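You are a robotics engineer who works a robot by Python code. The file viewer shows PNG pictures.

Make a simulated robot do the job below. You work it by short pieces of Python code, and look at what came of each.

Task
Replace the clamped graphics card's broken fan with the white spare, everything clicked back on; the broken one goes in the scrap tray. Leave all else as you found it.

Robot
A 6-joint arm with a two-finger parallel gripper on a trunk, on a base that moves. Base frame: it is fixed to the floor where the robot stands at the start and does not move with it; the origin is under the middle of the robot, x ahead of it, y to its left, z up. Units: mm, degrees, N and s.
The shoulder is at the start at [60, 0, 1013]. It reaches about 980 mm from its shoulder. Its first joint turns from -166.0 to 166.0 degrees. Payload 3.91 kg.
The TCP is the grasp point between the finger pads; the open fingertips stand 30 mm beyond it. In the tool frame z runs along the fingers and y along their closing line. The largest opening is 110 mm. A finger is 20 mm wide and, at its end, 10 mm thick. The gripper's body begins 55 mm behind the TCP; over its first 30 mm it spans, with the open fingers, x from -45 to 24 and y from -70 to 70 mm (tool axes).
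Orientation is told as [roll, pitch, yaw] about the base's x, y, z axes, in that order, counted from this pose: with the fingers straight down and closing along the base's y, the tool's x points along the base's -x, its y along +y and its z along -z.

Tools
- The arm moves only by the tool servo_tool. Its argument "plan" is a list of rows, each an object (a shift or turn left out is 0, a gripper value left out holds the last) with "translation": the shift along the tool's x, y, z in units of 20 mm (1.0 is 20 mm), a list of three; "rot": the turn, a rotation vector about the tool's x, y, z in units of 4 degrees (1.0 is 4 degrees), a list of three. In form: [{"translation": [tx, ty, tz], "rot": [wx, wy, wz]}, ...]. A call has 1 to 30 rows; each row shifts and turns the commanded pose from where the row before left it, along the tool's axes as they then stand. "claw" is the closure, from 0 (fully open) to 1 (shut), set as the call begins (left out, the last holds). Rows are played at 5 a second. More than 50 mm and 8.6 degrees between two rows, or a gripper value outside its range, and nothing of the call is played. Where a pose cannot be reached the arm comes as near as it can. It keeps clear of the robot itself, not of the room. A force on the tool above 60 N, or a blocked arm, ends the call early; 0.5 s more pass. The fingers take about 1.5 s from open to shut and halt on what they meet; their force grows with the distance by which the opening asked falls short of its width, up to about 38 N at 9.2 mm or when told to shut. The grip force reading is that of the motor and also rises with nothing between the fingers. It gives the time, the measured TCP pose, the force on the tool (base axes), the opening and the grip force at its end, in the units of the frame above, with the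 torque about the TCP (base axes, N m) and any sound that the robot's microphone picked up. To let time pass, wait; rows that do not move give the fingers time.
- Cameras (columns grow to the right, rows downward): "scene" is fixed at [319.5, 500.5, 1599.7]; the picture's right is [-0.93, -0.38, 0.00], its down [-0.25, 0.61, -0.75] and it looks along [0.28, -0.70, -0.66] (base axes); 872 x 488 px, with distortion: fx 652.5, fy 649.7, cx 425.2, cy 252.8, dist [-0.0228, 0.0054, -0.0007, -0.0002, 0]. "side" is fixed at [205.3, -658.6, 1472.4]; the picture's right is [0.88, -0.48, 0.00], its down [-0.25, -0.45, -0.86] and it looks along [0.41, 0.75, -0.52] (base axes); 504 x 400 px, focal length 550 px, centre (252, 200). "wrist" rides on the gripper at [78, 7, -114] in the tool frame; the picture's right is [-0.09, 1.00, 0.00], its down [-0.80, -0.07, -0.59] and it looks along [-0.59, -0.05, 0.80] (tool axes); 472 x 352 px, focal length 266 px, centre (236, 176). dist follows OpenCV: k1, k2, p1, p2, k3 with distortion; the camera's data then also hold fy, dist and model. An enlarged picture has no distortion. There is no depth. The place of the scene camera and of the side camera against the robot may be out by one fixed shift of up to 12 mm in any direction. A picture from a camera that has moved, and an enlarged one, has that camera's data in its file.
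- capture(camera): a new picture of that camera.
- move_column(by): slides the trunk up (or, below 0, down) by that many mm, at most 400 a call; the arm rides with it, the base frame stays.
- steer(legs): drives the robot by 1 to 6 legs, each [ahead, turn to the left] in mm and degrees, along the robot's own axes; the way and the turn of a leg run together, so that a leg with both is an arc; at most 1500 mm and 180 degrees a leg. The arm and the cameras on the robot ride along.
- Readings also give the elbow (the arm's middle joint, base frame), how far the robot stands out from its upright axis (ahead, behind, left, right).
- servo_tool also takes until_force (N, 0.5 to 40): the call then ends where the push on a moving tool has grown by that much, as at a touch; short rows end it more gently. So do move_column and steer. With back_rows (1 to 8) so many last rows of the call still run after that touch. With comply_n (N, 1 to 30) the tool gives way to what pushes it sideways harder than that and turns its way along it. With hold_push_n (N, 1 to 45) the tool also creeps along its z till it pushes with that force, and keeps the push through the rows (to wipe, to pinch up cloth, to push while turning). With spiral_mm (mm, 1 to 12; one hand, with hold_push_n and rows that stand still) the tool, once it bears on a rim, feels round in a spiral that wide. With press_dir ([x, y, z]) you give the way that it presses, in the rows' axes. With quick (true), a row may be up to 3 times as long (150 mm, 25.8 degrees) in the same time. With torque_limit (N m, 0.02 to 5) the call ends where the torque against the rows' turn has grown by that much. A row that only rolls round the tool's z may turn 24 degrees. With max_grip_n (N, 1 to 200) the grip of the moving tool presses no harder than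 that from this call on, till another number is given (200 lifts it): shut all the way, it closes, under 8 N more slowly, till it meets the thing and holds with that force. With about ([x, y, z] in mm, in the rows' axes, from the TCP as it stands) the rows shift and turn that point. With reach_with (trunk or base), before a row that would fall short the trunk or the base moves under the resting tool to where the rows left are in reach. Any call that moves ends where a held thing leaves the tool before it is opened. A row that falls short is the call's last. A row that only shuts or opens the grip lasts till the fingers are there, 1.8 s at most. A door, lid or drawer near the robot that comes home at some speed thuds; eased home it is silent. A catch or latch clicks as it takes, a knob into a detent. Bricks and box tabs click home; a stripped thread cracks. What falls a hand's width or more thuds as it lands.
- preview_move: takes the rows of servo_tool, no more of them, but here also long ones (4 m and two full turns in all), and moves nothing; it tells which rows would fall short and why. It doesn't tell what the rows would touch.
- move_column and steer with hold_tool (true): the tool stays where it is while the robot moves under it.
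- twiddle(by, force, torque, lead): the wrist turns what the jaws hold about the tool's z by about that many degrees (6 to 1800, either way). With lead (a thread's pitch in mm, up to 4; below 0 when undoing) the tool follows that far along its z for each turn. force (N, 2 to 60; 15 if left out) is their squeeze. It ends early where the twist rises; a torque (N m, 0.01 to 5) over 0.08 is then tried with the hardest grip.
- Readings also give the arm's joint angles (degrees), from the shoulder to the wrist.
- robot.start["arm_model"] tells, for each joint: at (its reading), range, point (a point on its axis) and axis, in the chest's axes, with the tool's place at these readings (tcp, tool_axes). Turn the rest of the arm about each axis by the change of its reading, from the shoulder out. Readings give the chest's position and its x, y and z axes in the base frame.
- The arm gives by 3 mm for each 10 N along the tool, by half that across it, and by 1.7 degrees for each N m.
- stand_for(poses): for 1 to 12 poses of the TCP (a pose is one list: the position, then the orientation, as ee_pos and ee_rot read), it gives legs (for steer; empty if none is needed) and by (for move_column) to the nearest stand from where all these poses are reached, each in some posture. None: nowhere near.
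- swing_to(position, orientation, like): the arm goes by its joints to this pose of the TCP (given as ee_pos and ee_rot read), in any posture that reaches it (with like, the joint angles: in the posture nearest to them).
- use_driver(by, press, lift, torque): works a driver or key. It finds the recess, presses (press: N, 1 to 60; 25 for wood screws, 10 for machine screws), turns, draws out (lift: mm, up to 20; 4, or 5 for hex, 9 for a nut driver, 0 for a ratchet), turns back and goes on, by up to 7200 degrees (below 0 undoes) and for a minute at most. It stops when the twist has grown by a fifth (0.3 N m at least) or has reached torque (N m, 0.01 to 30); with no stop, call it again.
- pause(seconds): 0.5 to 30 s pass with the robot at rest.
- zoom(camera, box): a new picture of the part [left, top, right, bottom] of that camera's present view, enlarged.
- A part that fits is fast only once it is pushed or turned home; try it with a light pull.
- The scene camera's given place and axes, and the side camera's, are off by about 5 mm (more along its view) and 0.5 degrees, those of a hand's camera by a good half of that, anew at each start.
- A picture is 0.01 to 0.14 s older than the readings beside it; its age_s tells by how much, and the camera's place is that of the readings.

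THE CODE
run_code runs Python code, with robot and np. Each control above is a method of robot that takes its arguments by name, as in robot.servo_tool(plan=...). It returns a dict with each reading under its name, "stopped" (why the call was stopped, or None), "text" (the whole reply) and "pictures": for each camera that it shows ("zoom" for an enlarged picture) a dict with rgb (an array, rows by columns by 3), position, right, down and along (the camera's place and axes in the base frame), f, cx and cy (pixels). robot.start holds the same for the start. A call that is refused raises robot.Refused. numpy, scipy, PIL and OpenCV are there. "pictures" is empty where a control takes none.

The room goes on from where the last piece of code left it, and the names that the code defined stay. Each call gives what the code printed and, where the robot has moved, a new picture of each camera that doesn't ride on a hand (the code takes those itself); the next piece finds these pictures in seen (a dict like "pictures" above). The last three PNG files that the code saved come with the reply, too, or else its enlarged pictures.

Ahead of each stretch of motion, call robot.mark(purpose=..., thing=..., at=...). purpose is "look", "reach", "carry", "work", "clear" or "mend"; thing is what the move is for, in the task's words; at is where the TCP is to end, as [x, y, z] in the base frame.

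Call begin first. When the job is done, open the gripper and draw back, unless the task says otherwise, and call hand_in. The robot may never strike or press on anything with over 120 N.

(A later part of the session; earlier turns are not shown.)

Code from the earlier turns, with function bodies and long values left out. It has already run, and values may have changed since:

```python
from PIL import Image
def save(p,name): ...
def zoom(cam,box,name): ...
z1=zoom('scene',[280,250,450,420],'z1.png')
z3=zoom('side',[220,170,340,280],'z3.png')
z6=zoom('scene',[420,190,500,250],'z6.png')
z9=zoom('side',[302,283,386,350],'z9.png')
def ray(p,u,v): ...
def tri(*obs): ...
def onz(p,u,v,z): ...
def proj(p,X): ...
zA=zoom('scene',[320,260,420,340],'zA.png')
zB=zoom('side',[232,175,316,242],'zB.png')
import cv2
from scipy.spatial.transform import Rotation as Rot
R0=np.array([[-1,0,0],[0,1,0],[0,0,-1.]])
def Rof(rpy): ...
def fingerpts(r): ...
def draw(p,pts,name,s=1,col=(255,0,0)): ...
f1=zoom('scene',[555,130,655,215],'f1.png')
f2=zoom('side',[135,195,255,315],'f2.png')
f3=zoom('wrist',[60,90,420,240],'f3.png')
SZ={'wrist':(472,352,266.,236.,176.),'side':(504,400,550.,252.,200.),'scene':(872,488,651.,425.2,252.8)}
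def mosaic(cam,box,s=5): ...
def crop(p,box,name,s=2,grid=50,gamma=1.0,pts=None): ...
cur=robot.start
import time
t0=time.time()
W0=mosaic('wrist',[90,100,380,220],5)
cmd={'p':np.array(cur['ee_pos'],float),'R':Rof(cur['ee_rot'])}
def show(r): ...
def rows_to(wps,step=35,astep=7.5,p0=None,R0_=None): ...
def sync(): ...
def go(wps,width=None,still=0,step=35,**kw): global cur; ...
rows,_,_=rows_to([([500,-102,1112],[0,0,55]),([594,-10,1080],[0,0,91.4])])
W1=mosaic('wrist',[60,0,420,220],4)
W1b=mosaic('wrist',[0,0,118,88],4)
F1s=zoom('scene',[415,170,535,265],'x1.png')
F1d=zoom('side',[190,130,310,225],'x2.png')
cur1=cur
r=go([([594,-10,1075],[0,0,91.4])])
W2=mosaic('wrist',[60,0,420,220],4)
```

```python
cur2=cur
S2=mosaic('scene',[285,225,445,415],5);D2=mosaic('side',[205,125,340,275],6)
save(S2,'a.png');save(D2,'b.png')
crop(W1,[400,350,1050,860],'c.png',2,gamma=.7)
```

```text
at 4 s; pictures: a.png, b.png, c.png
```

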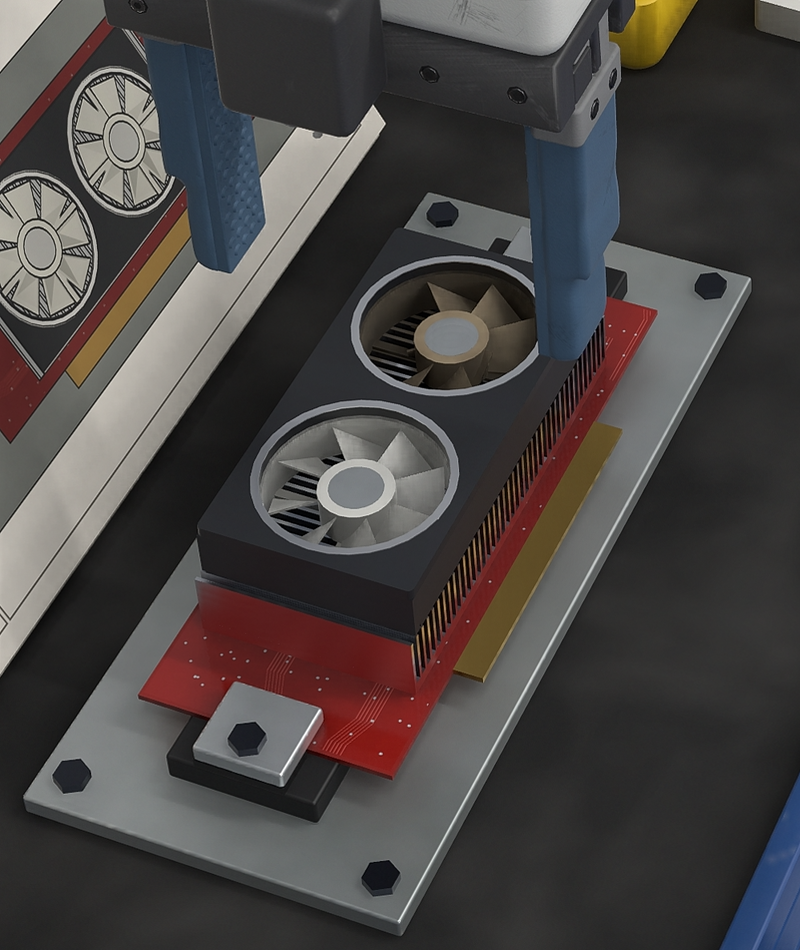

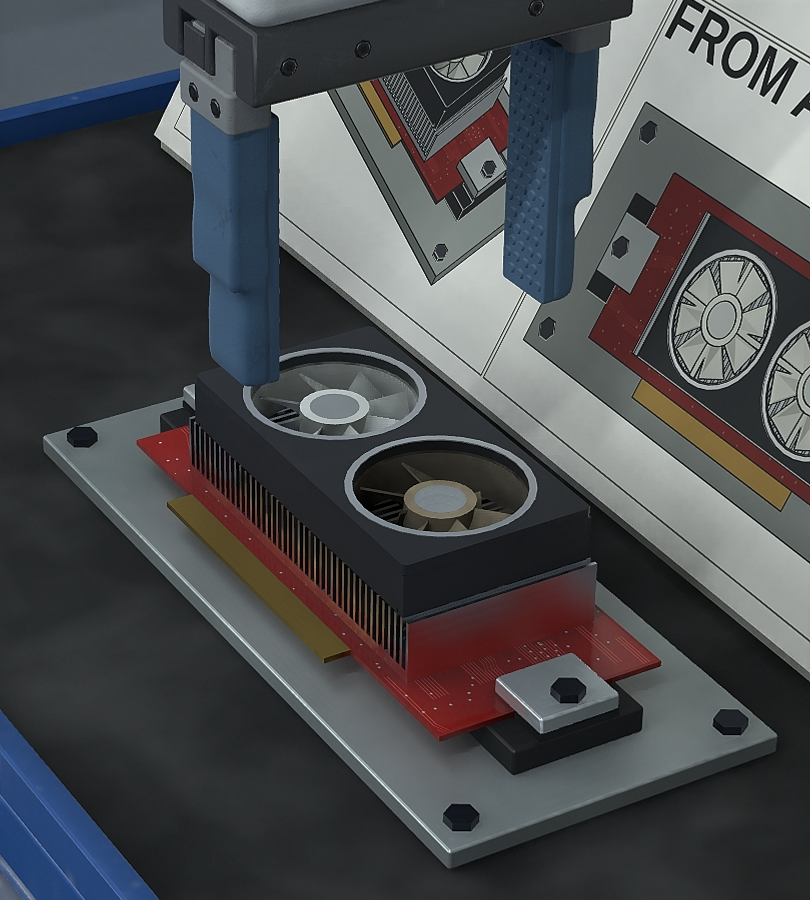

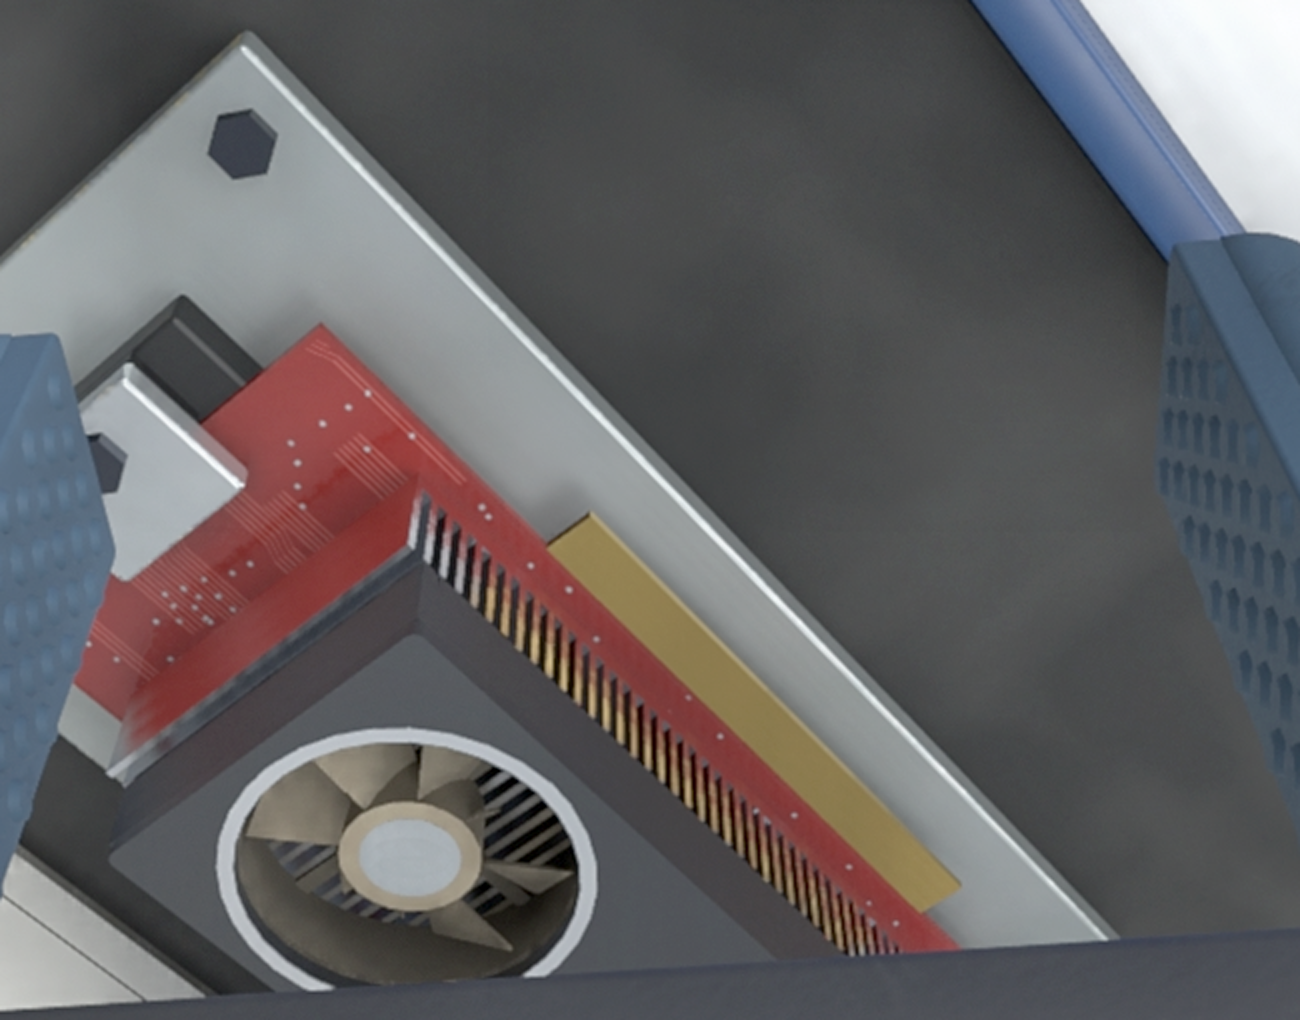

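```python
from scipy.optimize import least_squares
def tag(p,cam,r):
    p.update(cam=cam,ee_pos=np.array(r['ee_pos']),ee_rot=np.array(r['ee_rot']),gw=r['grip_width']);return p
st=robot.start
for p in(z1,z6,zA,f1):tag(p,'scene',st)
for p in(z3,z9,zB,f2):tag(p,'side',st)
tag(f3,'wrist',st);tag(F1s,'scene',cur1);tag(F1d,'side',cur1)
for p in (W0,W1,W2):
    R=Rof(p['ee_rot']);print(R.T@(p['position']-p['ee_pos']),R.T@p['right'],R.T@p['along'])
OBS={
'hubB':[(S2,451,336),(D2,440.5,498),(W1,604.7,778.5),(W2,697.5,305)],
'hubG':[(S2,356,487),(D2,334.5,406),(W2,718,593)],
'bmm':[(S2,711,284),(D2,461,815),(W0,1217,504),(W1,520.5,423)],
'bpm':[(S2,442,212),(D2,731,719)],
'bmp':[(S2,380,875),(D2,82,434),(W2,886,762)],
'bpp':[(S2,71,774),(W2,583,779)],
'bcl':[(S2,246,737),(W2,732,764)],
'g1':[(S2,622,428),(D2,325,658),(W1,695,607),(W2,922,176)],
'g2':[(S2,482,680),(D2,167,502),(W1,880.5,792),(W2,903,596)],
'pcb':[(S2,657,310),(D2,441,736),(W1,560,513)],
'h_pm':[(z6,353,153),(z9,379,218)],
'h_mm':[(z6,546,204),(z9,224,278),(W0,668,516)],
'h_mp':[(z6,469,326),(z9,120,161),(W0,805,511)],
'h_pp':[(z6,271,272),(z9,272,106),(W1b,239,80)],
}
TOBS={ # points riding on the tool
's1':[(D2,289,67),(F1d,70,54),(f3,454,248.5)],
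's2':[(D2,363,48),(F1d,140,57),(f3,348.5,254.5)],
's3':[(D2,537,7),(F1d,310,64),(f3,104.5,268.5),(f2,156,36.5)],
's4':[(F1d,381,66),(f3,10,274),(f2,185.5,73.5)]}
FOBS=[(W0,1,-1,262,154.5),(W0,-1,-1,306,294),(W0,1,1,1215,79),(W0,-1,1,1194.5,225),
(W1,1,-1,428,516.5),(W1,-1,-1,457.5,627),(W1,1,1,985.5,473),(W1,-1,1,978,590),
(D2,1,-1,542,305),(D2,-1,-1,503,274),(D2,1,1,279,381),(S2,-1,-1,231,273),(S2,1,-1,266,222),
(f2,1,1,130,156.5),(f2,-1,1,184,141),(F1d,1,1,108,303),(F1d,1,-1,360,317)]
def corr(p,c):
    q=dict(p);k={'scene':0,'side':6,'wrist':12}[p['cam']];t=c[k:k+3];w=np.radians(c[k+3:k+6])
    if p['cam']=='wrist':
        R=Rof(p['ee_rot']);t=R@t;w=R@w
    Q=Rot.from_rotvec(w).as_matrix()
    q['position']=p['position']+t
    for a in('right','down','along'):q[a]=Q@p[a]
    return q
def BA():
    names=list(OBS);tn=list(TOBS)
    x0=np.concatenate([np.zeros(21)]+[tri(*OBS[n])[0] for n in names]+[np.array([22,y,-62.]) for y in(45,25,-25,-45)])
    def res(x,v=False):
        c=x[:18];o=[];cache={}
        def C(p):
            if id(p) not in cache: cache[id(p)]=corr(p,c)
            return cache[id(p)]
        o+=list(c/np.array([10]*3+[.5]*3+[10]*3+[.5]*3+[3]*3+[.3]*3));o+=list(x[18:21]/np.array([.5,.7,.5]))
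        for i,n in enumerate(names):
            X=x[21+3*i:24+3*i];e=[proj(C(p),X)-[u,w] for p,u,w in OBS[n]];o+=list(np.ravel(e)/1.2)
            if v:print(n,X.round(1),np.round(e,1).tolist())
        k=21+3*len(names)
        for i,n in enumerate(tn):
            X=x[k+3*i:k+3+3*i];e=[proj(C(p),p['ee_pos']+Rof(p['ee_rot'])@X)-[u,w] for p,u,w in TOBS[n]];o+=list(np.ravel(e)/1.2)
            if v:print(n,X.round(1),np.round(e,1).tolist())
        for p,sx,sy,u,w in FOBS:
            X=np.array([sx*(10+x[18]),sy*(p['gw']/2+x[19]),30+x[20]]);e=proj(C(p),p['ee_pos']+Rof(p['ee_rot'])@X)-[u,w];o+=list(e/1.5)
            if v:print(p['cam'],sx,sy,e.round(1))
        return np.array(o)
    s=least_squares(res,x0,loss='soft_l1');res(s.x,True)
    sd=np.sqrt(np.diag(np.linalg.inv(s.jac.T@s.jac)))
    print(s.x[:21].round(2).reshape(-1,3));print(sd[:24].round(2))
    return s.x[:18]
CAL=BA()
def K(p): return corr(p,CAL)
def T(*obs): return tri(*[(K(p),u,v) for p,u,v in obs])
print('top mm',T((D2,404,566),(W1,609,665.5),(W2,876,101)))
print('top pm',T((D2,591,509),(W1,454,778),(W2,495,132),(S2,401,227)))
print('top mp',T((S2,414,594),(W2,867,708),(D2,196,376)))
print('top pp',T((S2,197,528),(W2,592,727)))
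print('bottom mm',T((D2,405,618),(W1,611,629)))
```

```text
[  79.1    8.8 -113.2] [-0.087   0.9962  0.0016] [-0.5908 -0.0529  0.8051]
[  77.74111163    6.65361161 -113.46571736] [-0.0879803   0.99610146 -0.00232267] [-0.59496739 -0.05067251  0.80210438]
[  78.37708176    6.04444812 -113.44297114] [-8.77007338e-02  9.96150413e-01  3.24144445e-04] [-0.59260587 -0.05249895  0.80378857]
hubB [ 594.6  -33.4 1005. ] [[-1.4, -0.3], [1.6, 0.3], [-0.0, -0.3], [1.9, 0.3]]
hubG [ 594.    22.5 1005.2] [[-1.0, 0.1], [1.2, 0.0], [2.4, -0.1]]
bmm [ 553.8 -111.4  967.1] [[-0.6, 0.2], [-0.1, -0.4], [-0.4, 0.4], [0.4, -0.7]]
bpm [ 635.7 -110.9  967.5] [[0.1, 0.1], [0.1, -0.1]]
bmp [552.3 100.3 968.2] [[0.9, 0.3], [0.9, -0.1], [-0.2, 0.4]]
bpp [634.4 100.6 967.6] [[0.1, 0.0], [-0.1, 0.0]]
bcl [593.6  85.5 982.8] [[-0.4, -0.1], [0.4, -0.2]]
g1 [552.5 -45.2 974.9] [[-0.2, 0.3], [0.1, -0.2], [-0.7, -0.3], [0.4, 0.2]]
g2 [551.7  44.2 975. ] [[0.2, -0.1], [-0.2, -0.3], [0.1, -0.4], [-0.5, 0.1]]
pcb [560.9 -89.4 974.7] [[-0.6, -0.0], [-1.1, -0.1], [-0.7, -0.4]]
h_pm [ 579.9 -273.5  970.7] [[0.0, 0.0], [0.0, -0.0]]
h_mm [ 540.1 -272.   970.5] [[0.1, -0.2], [-0.0, 0.5], [0.7, 0.4]]
h_mp [ 541.7 -232.   970.6] [[0.3, -0.2], [0.4, 0.4], [1.2, 0.1]]
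h_pp [ 581.7 -233.5  970.7] [[-0.1, 0.3], [-0.4, -0.0], [-0.5, 0.0]]
s1 [ 23.5  45.4 -64. ] [[-0.4, -0.9], [-0.4, -0.6], [-0.5, -1.3]]
s2 [ 23.3  24.6 -63.9] [[0.0, 0.3], [-0.4, -0.8], [-0.4, -0.2]]
s3 [ 24.2 -25.6 -64. ] [[0.8, 0.3], [-0.7, -0.7], [0.1, 0.0], [0.4, 0.1]]
s4 [ 24.1 -46.1 -63.8] [[-1.2, 0.6], [-0.5, 0.4], [0.3, 0.2]]
wrist 1 -1 [-5.9  7.4]
wrist -1 -1 [-4.4  5.2]
wrist 1 1 [-4.4  2.6]
wrist -1 1 [-4.1  3.6]
wrist 1 -1 [  5.2 -10.4]
wrist -1 -1 [ 5.2 -8.7]
wrist 1 1 [  9.9 -15.9]
wrist -1 1 [  7.7 -15.1]
side 1 -1 [ 0.1 -0.2]
side -1 -1 [-1.3  1.6]
side 1 1 [-2.3  0.1]
scene -1 -1 [ 2.3 -0.2]
scene 1 -1 [ 2.3 -0.6]
side 1 1 [1.4 0.3]
side -1 1 [ 2.7 -0.6]
side 1 1 [-2.2  1.4]
side 1 -1 [ 1.3 -0.2]
[[-10.17 -10.69  -3.49]
 [  0.52  -0.49  -0.5 ]
 [ -4.41  -7.95  -9.46]
 [  0.34   0.08  -0.22]
 [ -1.24  -3.98   0.32]
 [ -0.69  -0.18  -0.05]
 [ -0.26   1.04  -0.02]]
[4.2  2.27 4.14 0.2  0.34 0.16 1.1  1.55 1.56 0.09 0.07 0.09 0.41 0.43
 0.65 0.1  0.07 0.1  0.22 0.29 0.49 0.41 0.32 0.63]
top mm (array([ 566.3,  -61.9, 1008.6]), [0.2, 0.3, 0.4])
top pm (array([ 622.7,  -62. , 1008.8]), [0.2, 0.2, 0.9, 0.8])
top mp (array([ 564.5,   50.6, 1008.7]), [0.3, 0.1, 0.4])
top pp (array([ 622.4,   51.1, 1008.9]), [0.6, 0.6])
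bottom mm (array([566.3, -62.4, 993. ]), [0.0, 0.0])
at 4 s; pictures: none, as the robot has not moved
```

```python
rr=robot.capture(camera='wrist');print(rr.keys(),rr['pictures']['wrist']['position'],W2['position'])
def camR(p): 
    M=np.stack([p['right'],p['down'],p['along']],1);u,_,vt=np.linalg.svd(M);return u@vt
MR=Rot.from_matrix([Rof(p['ee_rot']).T@camR(p) for p in(W0,W1,W2)]).mean().as_matrix();MT=np.array([78.2,7,-113.6])
print(MR.T.round(4))
def sid(p): return tuple(np.round(p['ee_pos'],1))
STOPW={sid(p):p for p in(W0,W1,W2)}
def toolpose(p,dl):
    d=dl.get(sid(p))
    if d is None:
        if p['cam']=='wrist': d=camdelta(p)/2
        else: d=np.zeros(6)
    return p['ee_pos']+d[:3],Rot.from_rotvec(np.radians(d[3:])).as_matrix()@Rof(p['ee_rot'])
def camdelta(p):
    Rt=camR(p)@MR.T;Pt=p['position']-Rof(p['ee_rot'])@MT
    return np.concatenate([Pt-p['ee_pos'],np.degrees(Rot.from_matrix(Rt@Rof(p['ee_rot']).T).as_rotvec())])
def corr(p,c,dl):
    q=dict(p);k={'scene':0,'side':6,'wrist':12}[p['cam']];t=c[k:k+3];Q=Rot.from_rotvec(np.radians(c[k+3:k+6])).as_matrix()
    if p['cam']=='wrist':
        P,R=toolpose(p,dl);q['position']=P+R@(MT+t);M=R@Q@MR
    else:
        q['position']=p['position']+t;M=Q@camR(p)
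    q['right'],q['down'],q['along']=M.T
    return q
def BA(verbose=True):
    global CAL,DL,PTS
    names=list(OBS);tn=list(TOBS);sn=list(STOPW);cd={s:camdelta(STOPW[s]) for s in sn}
    x0=np.concatenate([np.zeros(21)]+[tri(*OBS[n])[0] for n in names]+[np.array([22,y,-62.]) for y in(45,25,-25,-45)]+[np.zeros(6*len(sn))])
    k=21+3*len(names);k2=k+3*len(tn);sg=np.array([.6]*3+[.12]*3)
    def res(x,v=False):
        c=x[:18];o=[];cache={};dl={s:x[k2+6*i:k2+6*i+6] for i,s in enumerate(sn)}
        def C(p):
            if id(p) not in cache: cache[id(p)]=(corr(p,c,dl),)+toolpose(p,dl)
            return cache[id(p)]
        o+=list(c/np.array([10]*3+[.5]*3+[10]*3+[.5]*3+[3]*3+[.3]*3));o+=list(x[18:21]/np.array([.5,.7,.3]))
        for s in sn:
            o+=list(dl[s]/sg)+list((dl[s]-cd[s])/sg)
            if v:print(np.array(s),dl[s].round(2),cd[s].round(2))
        for i,n in enumerate(names):
            X=x[21+3*i:24+3*i];e=[proj(C(p)[0],X)-[u,w] for p,u,w in OBS[n]];o+=list(np.ravel(e)/.8)
            if v:print(n,X.round(1),np.round(e,1).tolist())
        for i,n in enumerate(tn):
            X=x[k+3*i:k+3+3*i];e=[proj(C(p)[0],C(p)[1]+C(p)[2]@X)-[u,w] for p,u,w in TOBS[n]];o+=list(np.ravel(e)/.8)
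            if v:print(n,X.round(1),np.round(e,1).tolist())
        ee=[]
        for p,sx,sy,u,w in FOBS:
            X=np.array([sx*(10+x[18]),sy*(p['gw']/2+x[19]),30+x[20]]);e=proj(C(p)[0],C(p)[1]+C(p)[2]@X)-[u,w];o+=list(e/1.5);ee.append(e.round(1).tolist())
        if v:print(ee)
        return np.array(o)
    s=least_squares(res,x0,loss='soft_l1');res(s.x,verbose)
    sd=np.sqrt(np.diag(np.linalg.inv(s.jac.T@s.jac)))
    print(s.x[:21].round(2).reshape(-1,3));print(sd[:24].round(2))
    CAL=s.x[:18];DL={q:s.x[k2+6*i:k2+6*i+6] for i,q in enumerate(sn)};PTS={n:s.x[21+3*i:24+3*i] for i,n in enumerate(names)}
BA()
def K(p): return corr(p,CAL,DL)
print('top mm',T((D2,404,566),(W1,609,665.5),(W2,876,101)))
print('top pm',T((D2,591,509),(W1,454,778),(W2,495,132),(S2,401,227)))
print('top mp',T((S2,414,594),(W2,867,708),(D2,196,376)))
print('top pp',T((S2,197,528),(W2,592,727)))
print('bottom mm',T((D2,405,618),(W1,611,629)))
```

```text
dict_keys(['stopped', 'text', 'taken', 'pictures']) [ 589.5  -87.4 1189.1] [ 589.5  -87.4 1189.1]
[[-8.760e-02  9.962e-01 -1.000e-04]
 [-8.006e-01 -7.050e-02 -5.951e-01]
 [-5.928e-01 -5.200e-02  8.037e-01]]
[ 357.6 -239.5 1145.7] [-0.34  1.23  0.09 -0.04  0.07 -0.01] [-0.9   1.8  -0.4  -0.09  0.14  0.03]
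[ 500.1 -101.8 1112.6] [ 0.32  0.07 -0.03  0.17 -0.    0.02] [ 0.55  0.18 -0.13  0.19  0.   -0.02]
[ 593.1   -9.1 1075.5] [ 0.33 -0.1  -0.38 -0.02 -0.04 -0.  ] [ 0.96 -0.15 -0.16 -0.01 -0.03 -0.01]
hubB [ 593.6  -34.3 1004.9] [[0.4, -0.3], [0.1, 0.3], [0.0, -0.2], [-0.2, 0.5]]
hubG [ 593.1   21.7 1004.8] [[0.1, 0.0], [0.3, 0.1], [0.1, 0.2]]
bmm [ 553.3 -112.6  967.2] [[-0.5, 0.0], [-0.1, -0.0], [-0.0, 0.6], [0.3, -0.8]]
bpm [ 635.4 -111.8  967.4] [[-0.0, -0.0], [-0.0, 0.0]]
bmp [551.3  99.3 967.3] [[0.4, 0.1], [0.4, 0.1], [-0.2, 0.4]]
bpp [633.5 100.2 967. ] [[-0.3, -0.1], [0.3, -0.1]]
bcl [592.5  84.9 982.1] [[0.0, 0.0], [-0.0, 0.0]]
g1 [551.8 -46.3 974.9] [[-0.3, 0.4], [-0.4, -0.2], [-0.3, 0.5], [0.2, -0.5]]
g2 [550.8  43.  974.4] [[0.2, -0.3], [-0.4, 0.3], [0.6, 0.5], [-0.8, -0.2]]
pcb [560.2 -90.5 974.8] [[-0.4, -0.1], [-1.4, 0.1], [-0.6, -0.1]]
h_pm [ 579.8 -274.6  971.5] [[0.1, 0.1], [0.1, -0.1]]
h_mm [ 539.8 -273.1  971.5] [[-0.1, 0.1], [-0.0, -0.2], [-0.3, -0.2]]
h_mp [ 541.4 -233.1  971.5] [[0.2, -0.0], [0.3, -0.1], [0.3, -0.2]]
h_pp [ 581.5 -234.7  971.4] [[0.1, -0.1], [0.0, 0.1], [0.0, 0.2]]
s1 [ 23.3  45.8 -64. ] [[-0.2, -0.2], [0.3, -0.1], [0.0, -0.3]]
s2 [ 23.3  25.  -64. ] [[0.2, 0.6], [-0.1, -0.4], [-0.0, 0.2]]
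s3 [ 23.5 -25.3 -64.1] [[0.2, -0.2], [-0.0, -0.1], [0.3, 0.0], [-0.1, 0.4]]
s4 [ 23.4 -45.9 -64. ] [[-0.3, 0.7], [-0.1, 0.5], [-0.0, 0.1]]
[[-0.4, 0.8], [0.8, -1.5], [-0.1, -0.0], [-0.3, 1.3], [0.5, -0.2], [0.5, 0.1], [0.7, -1.4], [-0.8, -1.6], [1.2, -1.4], [-0.0, 0.2], [0.1, -1.2], [-0.3, 0.3], [-0.2, 0.3], [-0.2, -0.2], [0.9, -1.0], [-0.6, 0.4], [1.3, -0.4]]
[[-1.044e+01 -9.360e+00 -2.050e+00]
 [ 3.600e-01 -2.300e-01 -3.200e-01]
 [-3.840e+00 -7.460e+00 -5.640e+00]
 [ 5.000e-02  1.500e-01 -1.500e-01]
 [-5.000e-01 -1.170e+00  7.800e-01]
 [-3.000e-02 -1.700e-01 -7.000e-02]
 [-2.700e-01  8.900e-01 -1.000e-02]]
[3.06 2.41 3.35 0.18 0.22 0.14 1.42 2.29 1.64 0.11 0.09 0.1  0.36 0.37
 0.56 0.11 0.09 0.09 0.1  0.18 0.3  0.48 0.4  0.57]
top mm (array([ 565.2,  -63. , 1008.8]), [0.1, 0.3, 0.2])
top pm (array([ 621.9,  -62.7, 1008.8]), [0.3, 0.2, 0.3, 0.4])
top mp (array([ 563.6,   49.6, 1008.3]), [0.3, 0.5, 0.6])
top pp (array([ 621.3,   50.7, 1008.5]), [0.3, 0.3])
bottom mm (array([565.4, -63.6, 993.1]), [0.2, 0.2])
at 4 s; pictures: none, as the robot has not moved
```

```python
YAW=90.55
robot.mark(purpose='reach',thing='graphics card shroud',at=[593.3,-6.2,1026.5])
r=go([([593.4,-6.5,1050],[0,0,YAW],25),([593.4,-6.5,1026.5],None,12)],width=72,still=1)
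W3=mosaic('wrist',[60,0,420,220],4);save(W3,'a.png');print(camdelta(W3))
D3=mosaic('side',[215,165,330,260],6);save(D3,'b.png')
S3=mosaic('scene',[300,255,430,385],6);save(S3,'c.png')
```

```text
clock: 5.1
ee_pos: [593.0, -5.0, 1027.3]
ee_rot: [0.2, 0.1, 90.7]
force: [-0.3, 1.6, 0.2]
ft_torque: [0.02, 0.01, 0.0]
grip_width: 71.9
grip_force: 0.1
joint angles: [0.5, 22.4, 0.0, 95.0, -0.1, 62.7, -91.1]
elbow: [245.9, -1.8, 1367.6]
joints allow a turn about the tool's z of: [260.0, -80.0]
trunk travel left (down, up): [-438.0, 172.0]
robot x, y, heading: [6.2, -0.5, -0.1]
stands out: [649.0, 260.0, 263.0, 263.0]
chest position: [0.5, 0.9, 1012.2]
chest axes: [[1.0, 0.0, 0.0], [0.0, 1.0, 0.0], [0.0, 0.0, 1.0]]
cmd [ 593.4   -6.5 1026.5]
[-0.25001871 -0.32357715 -1.46005409 -0.02628372  0.0624953  -0.04217998]
at 5 s; pictures: scene, side, a.png, b.png, c.png
```

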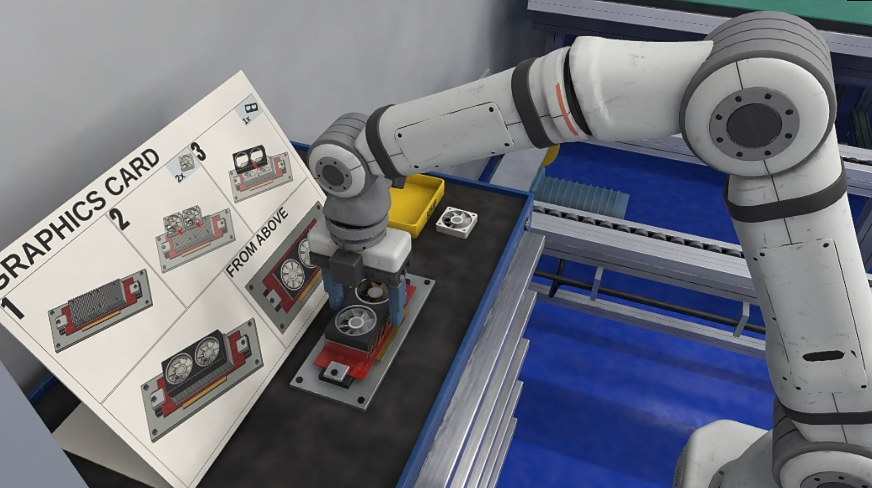

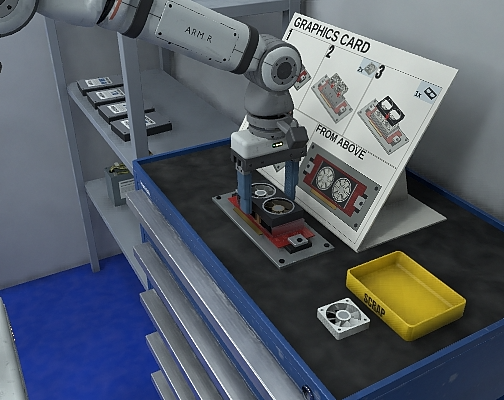

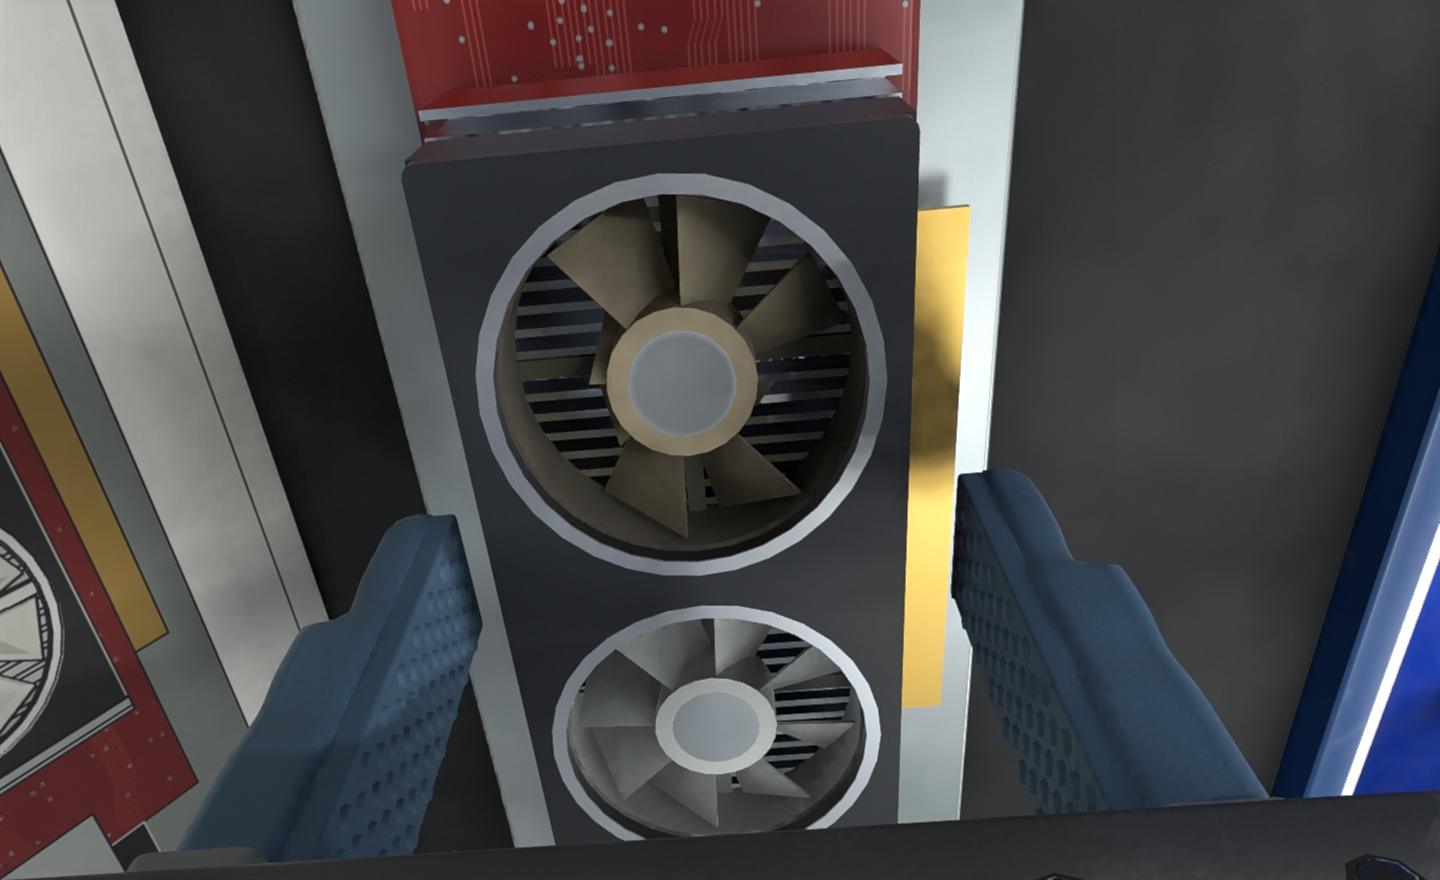

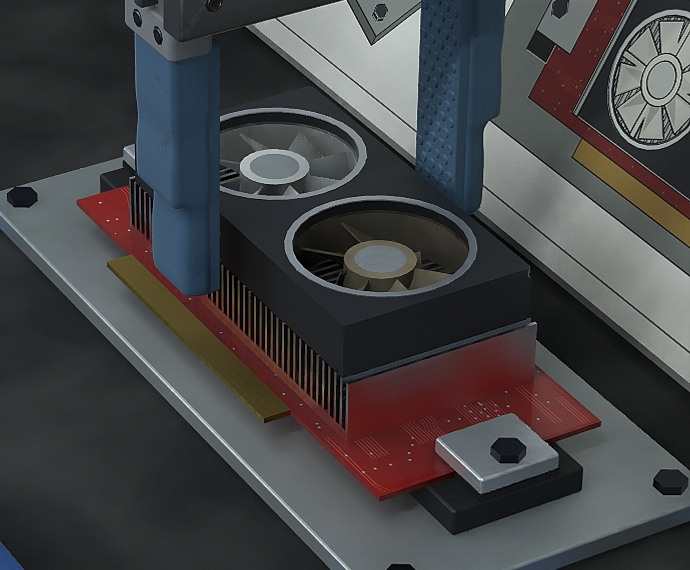

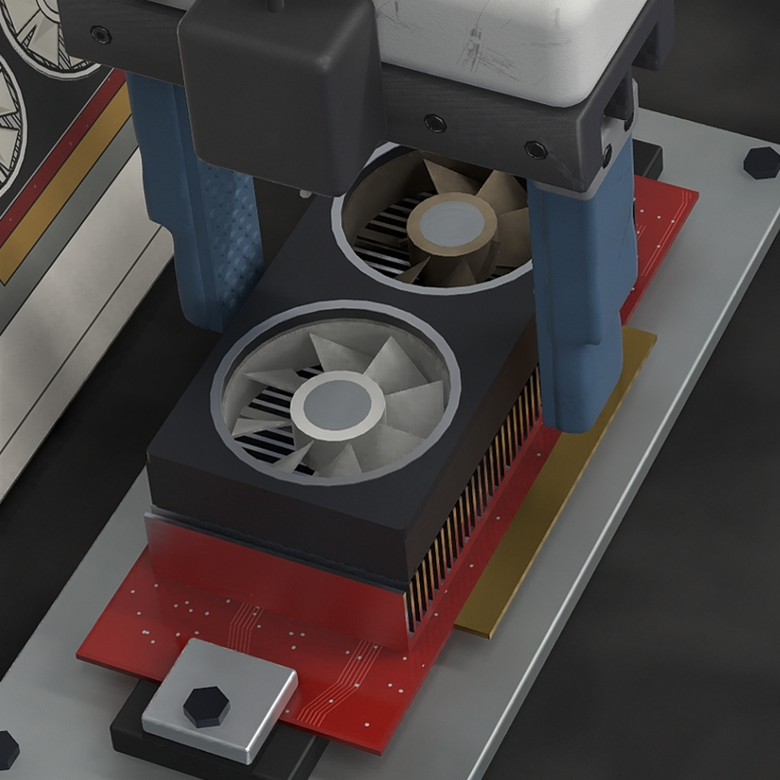

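```python
STOPW[sid(W3)]=W3
OBS['hubB'].append((W3,682.5,383.5));OBS['hubG'].append((W3,716,727));OBS['g1'].append((W3,969.5,206.5));OBS['g2'].append((W3,941,706))
def blob(p,u,v,r=5):
    g=p['rgb'][...,1].astype(float)
    for _ in range(2):
        iu,iv=int(round(u)),int(round(v));a=g[max(0,iv-r):iv+r+1,iu-r:iu+r+1];a=np.clip(a-(a.max()+np.median(a))/2,0,None)
        yy,xx=np.mgrid[max(0,iv-r):iv+r+1,iu-r:iu+r+1];u=(a*xx).sum()/a.sum();v=(a*yy).sum()/a.sum()
    return (p,u,v)
for n,a,b in [('d1',(530,39),(461,39)),('d2',(570,70),(514,78)),('d3',(686,34),(664,29)),('d4',(669,31),(641,27)),('d5',(584,29),(531,25))]:
    OBS[n]=[blob(W2,*a),blob(W3,*b)]
    X=onz(K(W2),*a,974.8);print(n,proj(K(W1),X))
    OBS[n].append(blob(W1,*proj(K(W1),X),r=3));print(OBS[n][-1][1:])
FOBS+=[(D3,1,1,218,291),(S3,-1,-1,222,331)]
BA()
```

```text
d1 [458.07043726 678.9509523 ]
(np.float64(457.703125), np.float64(679.234375))
d2 [485.40664035 678.49145097]
(np.float64(484.72463768115944), np.float64(679.0144927536232))
d3 [524.92998369 631.20715341]
(np.float64(524.5809128630706), np.float64(631.5103734439834))
d4 [516.23237948 635.30188192]
(np.float64(515.6701030927835), np.float64(636.0927835051547))
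d5 [478.05067113 659.83400671]
(np.float64(477.5042735042735), np.float64(660.3760683760684))
[ 357.6 -239.5 1145.7] [-0.3   1.17  0.15 -0.04  0.05 -0.02] [-0.9   1.8  -0.4  -0.09  0.14  0.03]
[ 500.1 -101.8 1112.6] [ 0.51 -0.    0.03  0.18 -0.    0.01] [ 0.55  0.18 -0.13  0.19  0.   -0.02]
[ 593.1   -9.1 1075.5] [ 0.57 -0.22 -0.28 -0.01 -0.03  0.  ] [ 0.96 -0.15 -0.16 -0.01 -0.03 -0.01]
[ 593.    -5.  1027.3] [-0.45  0.07 -1.24 -0.04  0.01 -0.03] [-0.25 -0.32 -1.46 -0.03  0.06 -0.04]
hubB [ 593.8  -34.5 1005. ] [[0.5, -0.4], [0.2, 0.5], [-0.1, -0.4], [-0.1, 0.2], [-0.1, 0.4]]
hubG [ 593.3   21.6 1004.8] [[0.1, -0.0], [0.4, 0.3], [-0.0, 0.0], [0.1, 0.2]]
bmm [ 553.4 -112.8  967.3] [[-0.5, 0.0], [-0.1, 0.0], [-0.0, 0.7], [0.3, -0.8]]
bpm [ 635.6 -111.9  967.4] [[-0.1, -0.1], [-0.1, 0.1]]
bmp [551.6  99.2 967.4] [[0.4, 0.1], [0.3, 0.2], [-0.1, 0.4]]
bpp [633.7 100.2 967. ] [[-0.4, -0.1], [0.4, -0.2]]
bcl [592.8  84.8 982.2] [[-0.0, -0.0], [0.0, -0.0]]
g1 [552.  -46.3 974.9] [[-0.4, 0.5], [-0.4, -0.2], [-0.3, 0.5], [0.1, -0.2], [0.1, -0.2]]
g2 [551.   43.  974.5] [[0.3, -0.3], [-0.7, 0.1], [1.0, 0.7], [-0.4, 0.2], [-0.4, -0.8]]
pcb [560.4 -90.7 974.9] [[-0.4, -0.1], [-1.5, 0.1], [-0.6, -0.1]]
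h_pm [ 579.9 -274.8  971.5] [[0.1, 0.1], [0.1, -0.1]]
h_mm [ 540.  -273.3  971.5] [[-0.0, 0.1], [0.0, -0.2], [-0.3, -0.2]]
h_mp [ 541.5 -233.3  971.5] [[0.2, 0.0], [0.4, -0.1], [0.3, -0.2]]
h_pp [ 581.6 -234.9  971.4] [[0.1, -0.2], [0.0, 0.2], [0.1, 0.2]]
d1 [620.  -71.9 975.2] [[-0.1, -0.1], [0.1, 0.1], [-0.0, 0.0]]
d2 [613.9 -66.9 975.2] [[-0.0, -0.0], [0.0, 0.0], [-0.0, -0.0]]
d3 [593.4 -71.  975.2] [[-0.1, -0.0], [0.1, 0.0], [-0.0, -0.0]]
d4 [596.4 -71.5 975.2] [[-0.0, -0.0], [0.0, 0.0], [-0.0, -0.0]]
d5 [610.7 -72.7 975.2] [[-0.1, -0.1], [0.1, 0.0], [-0.0, 0.0]]
s1 [ 23.2  45.9 -64. ] [[-0.2, -0.2], [0.2, -0.1], [0.0, -0.3]]
s2 [ 23.3  25.1 -64.1] [[0.2, 0.5], [-0.2, -0.4], [-0.1, 0.2]]
s3 [ 23.5 -25.3 -64.2] [[0.1, -0.3], [-0.0, -0.1], [0.2, 0.0], [-0.1, 0.4]]
s4 [ 23.4 -46.  -64.1] [[-0.3, 0.8], [-0.2, 0.5], [-0.0, 0.0]]
[[-0.5, 0.9], [0.7, -1.6], [-0.0, -0.1], [-0.1, 1.0], [0.4, -0.1], [0.3, 0.0], [0.8, -1.4], [-0.6, -1.8], [1.2, -1.4], [0.0, 0.3], [0.0, -1.0], [-0.4, 0.1], [-0.4, 0.2], [-0.2, -0.2], [0.8, -1.0], [-0.7, 0.4], [1.4, -0.4], [1.5, -1.4], [0.8, 1.8]]
[[-9.71 -9.34 -1.52]
 [ 0.37 -0.19 -0.33]
 [-4.06 -7.81 -5.41]
 [ 0.06  0.16 -0.17]
 [-0.5  -1.12  0.66]
 [-0.02 -0.15 -0.05]
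 [-0.28  0.94 -0.01]]
[2.96 2.13 3.14 0.17 0.22 0.13 1.32 2.21 1.55 0.11 0.08 0.1  0.33 0.35
 0.52 0.1  0.09 0.09 0.09 0.16 0.3  0.36 0.33 0.52]
at 5 s; pictures: none, as the robot has not moved
```

```python
P,R=toolpose(W3,DL);cmd['p']=P.copy();cmd['R']=R.copy()
r=go([([593.5,-6.4,1026.1],[0,0,YAW])],width=44,still=5)
W4=mosaic('wrist',[60,0,420,220],4);save(W4,'a.png');print(camdelta(W4))
```

```text
clock: 7.0
ee_pos: [592.7, -6.3, 1026.3]
ee_rot: [-0.3, -0.1, 90.7]
force: [0.1, 3.3, -2.9]
mean force: [0.15, 1.18, -0.26]
ft_torque: [0.02, -0.1, -0.04]
grip_width: 56.5
grip_force: 38.7
joint angles: [0.8, 22.3, 0.0, 95.3, 0.2, 62.2, -91.5]
elbow: [246.4, -4.1, 1368.9]
joints allow a turn about the tool's z of: [260.0, -80.0]
trunk travel left (down, up): [-438.0, 172.0]
robot x, y, heading: [6.2, -0.5, -0.1]
stands out: [650.0, 260.0, 263.0, 263.0]
chest position: [0.9, 1.2, 1012.2]
chest axes: [[1.0, 0.0, -0.0005], [0.0, 1.0, -0.0003], [0.0005, 0.0003, 1.0]]
cmd [ 593.5   -6.4 1026.1]
[ 1.23635329  0.78501721 -1.02513341 -0.0020972   0.08541851 -0.05718975]
at 7 s; pictures: scene, side, a.png
```

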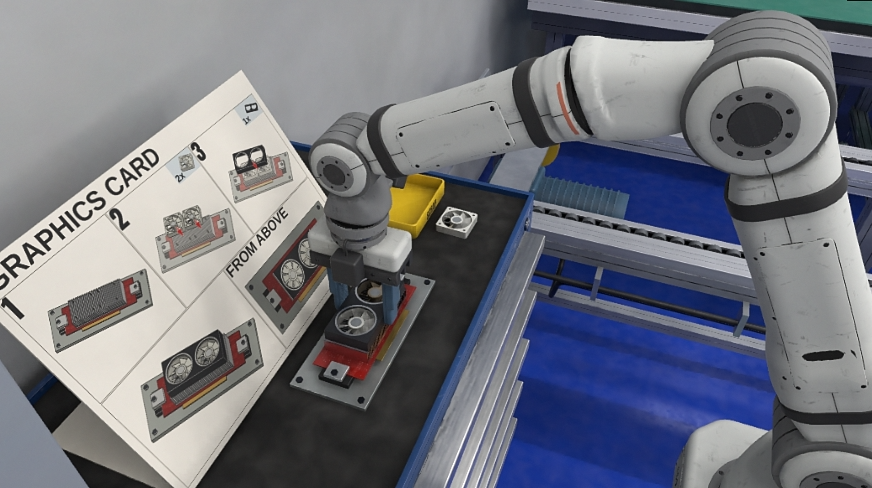

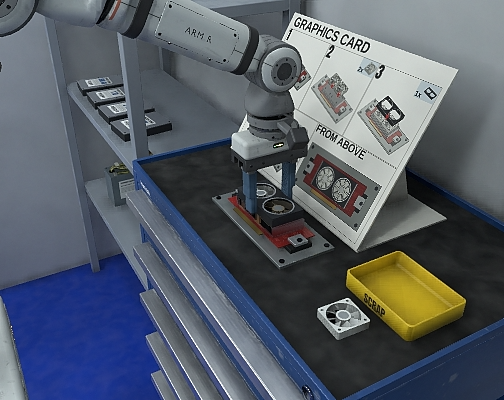

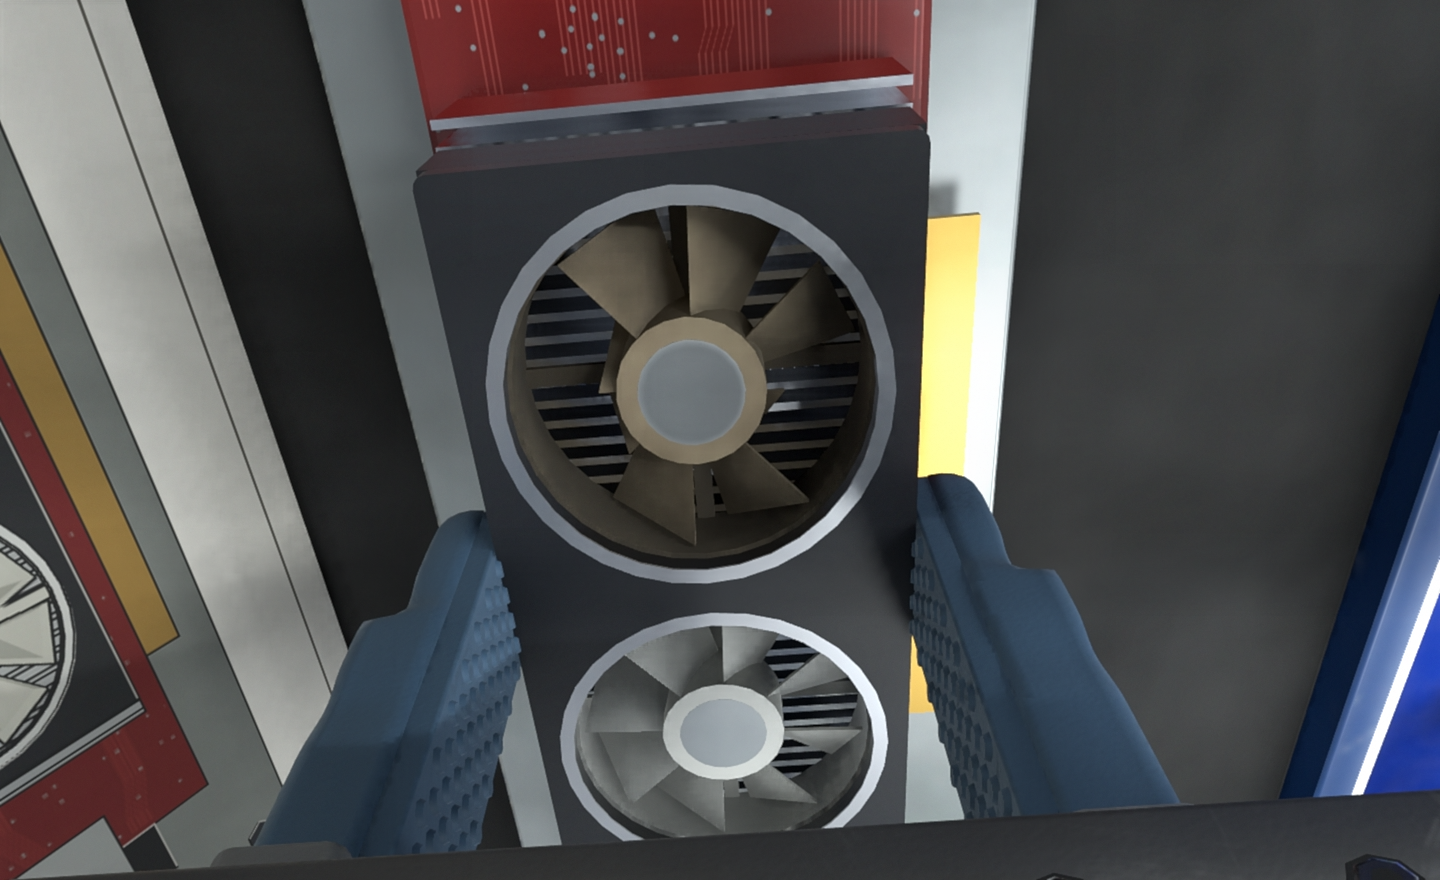

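```python
def locate(p,obs,v=True):
    cd=camdelta(p);sg=np.array([.6]*3+[.1]*3)
    def res(d):
        q=corr(p,CAL,{sid(p):d})
        return np.concatenate([d/sg,(d-cd)/sg]+[(proj(q,PTS[n])-[u,w])/.6 for n,u,w in obs])
    s=least_squares(res,cd/2,loss='soft_l1');DL[sid(p)]=s.x;P,R=toolpose(p,DL)
    if v:print('true',P.round(2),Rot.from_matrix(R@R0.T).as_euler('xyz',degrees=True).round(2),'res',(res(s.x)[12:]*.6).round(1))
    return P,R
def dots(p,names=('d1','d2','d3','d4','d5'),r=5):
    return [(n,)+blob(p,*proj(K(p),PTS[n]),r=r)[1:] for n in names]
o=[('hubB',691.5,392),('hubG',723,733),('g1',979.5,214)]
locate(W4,o);GS=locate(W4,o+dots(W4))
robot.mark(purpose='work',thing='graphics card shroud',at=[593.5,-6.4,1058])
r=go([([593.5,-6.4,1040],None,2),([593.5,-6.4,1058],None,6)])
W5=mosaic('wrist',[60,0,420,220],4);save(W5,'a.png')
D5=mosaic('side',[215,150,330,260],6);save(D5,'b.png')
```

```text
true [ 593.44   -6.03 1025.7 ] [-2.500e-01 -8.000e-02  9.069e+01] res [-0.2  0.4  0.1 -0.2  0.1 -0.2]
true [ 593.45   -6.12 1025.84] [-2.700e-01 -7.000e-02  9.068e+01] res [ 0.   0.6  0.3 -0.3 -0.   0.2 -0.  -0.1  0.  -0.2 -0.1 -0.  -0.1  0.
 -0.1 -0.1]
clock: 10.2
ee_pos: [594.0, -5.8, 1058.8]
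ee_rot: [-0.2, -0.1, 90.7]
force: [0.4, 0.1, -0.4]
ft_torque: [-0.02, 0.0, -0.01]
grip_width: 56.5
grip_force: 37.6
joint angles: [0.8, 20.8, 0.0, 92.2, 0.1, 66.8, -91.6]
elbow: [237.0, -3.1, 1373.3]
joints allow a turn about the tool's z of: [260.0, -80.0]
trunk travel left (down, up): [-438.0, 172.0]
robot x, y, heading: [6.2, -0.5, -0.1]
stands out: [650.0, 260.0, 263.0, 263.0]
chest position: [0.7, 0.9, 1012.2]
chest axes: [[1.0, 0.0, -0.0002], [0.0, 1.0, 0.0], [0.0002, 0.0, 1.0]]
heard: pop
cmd [ 593.5   -6.4 1058. ]
at 10 s; pictures: scene, side, a.png, b.png
```

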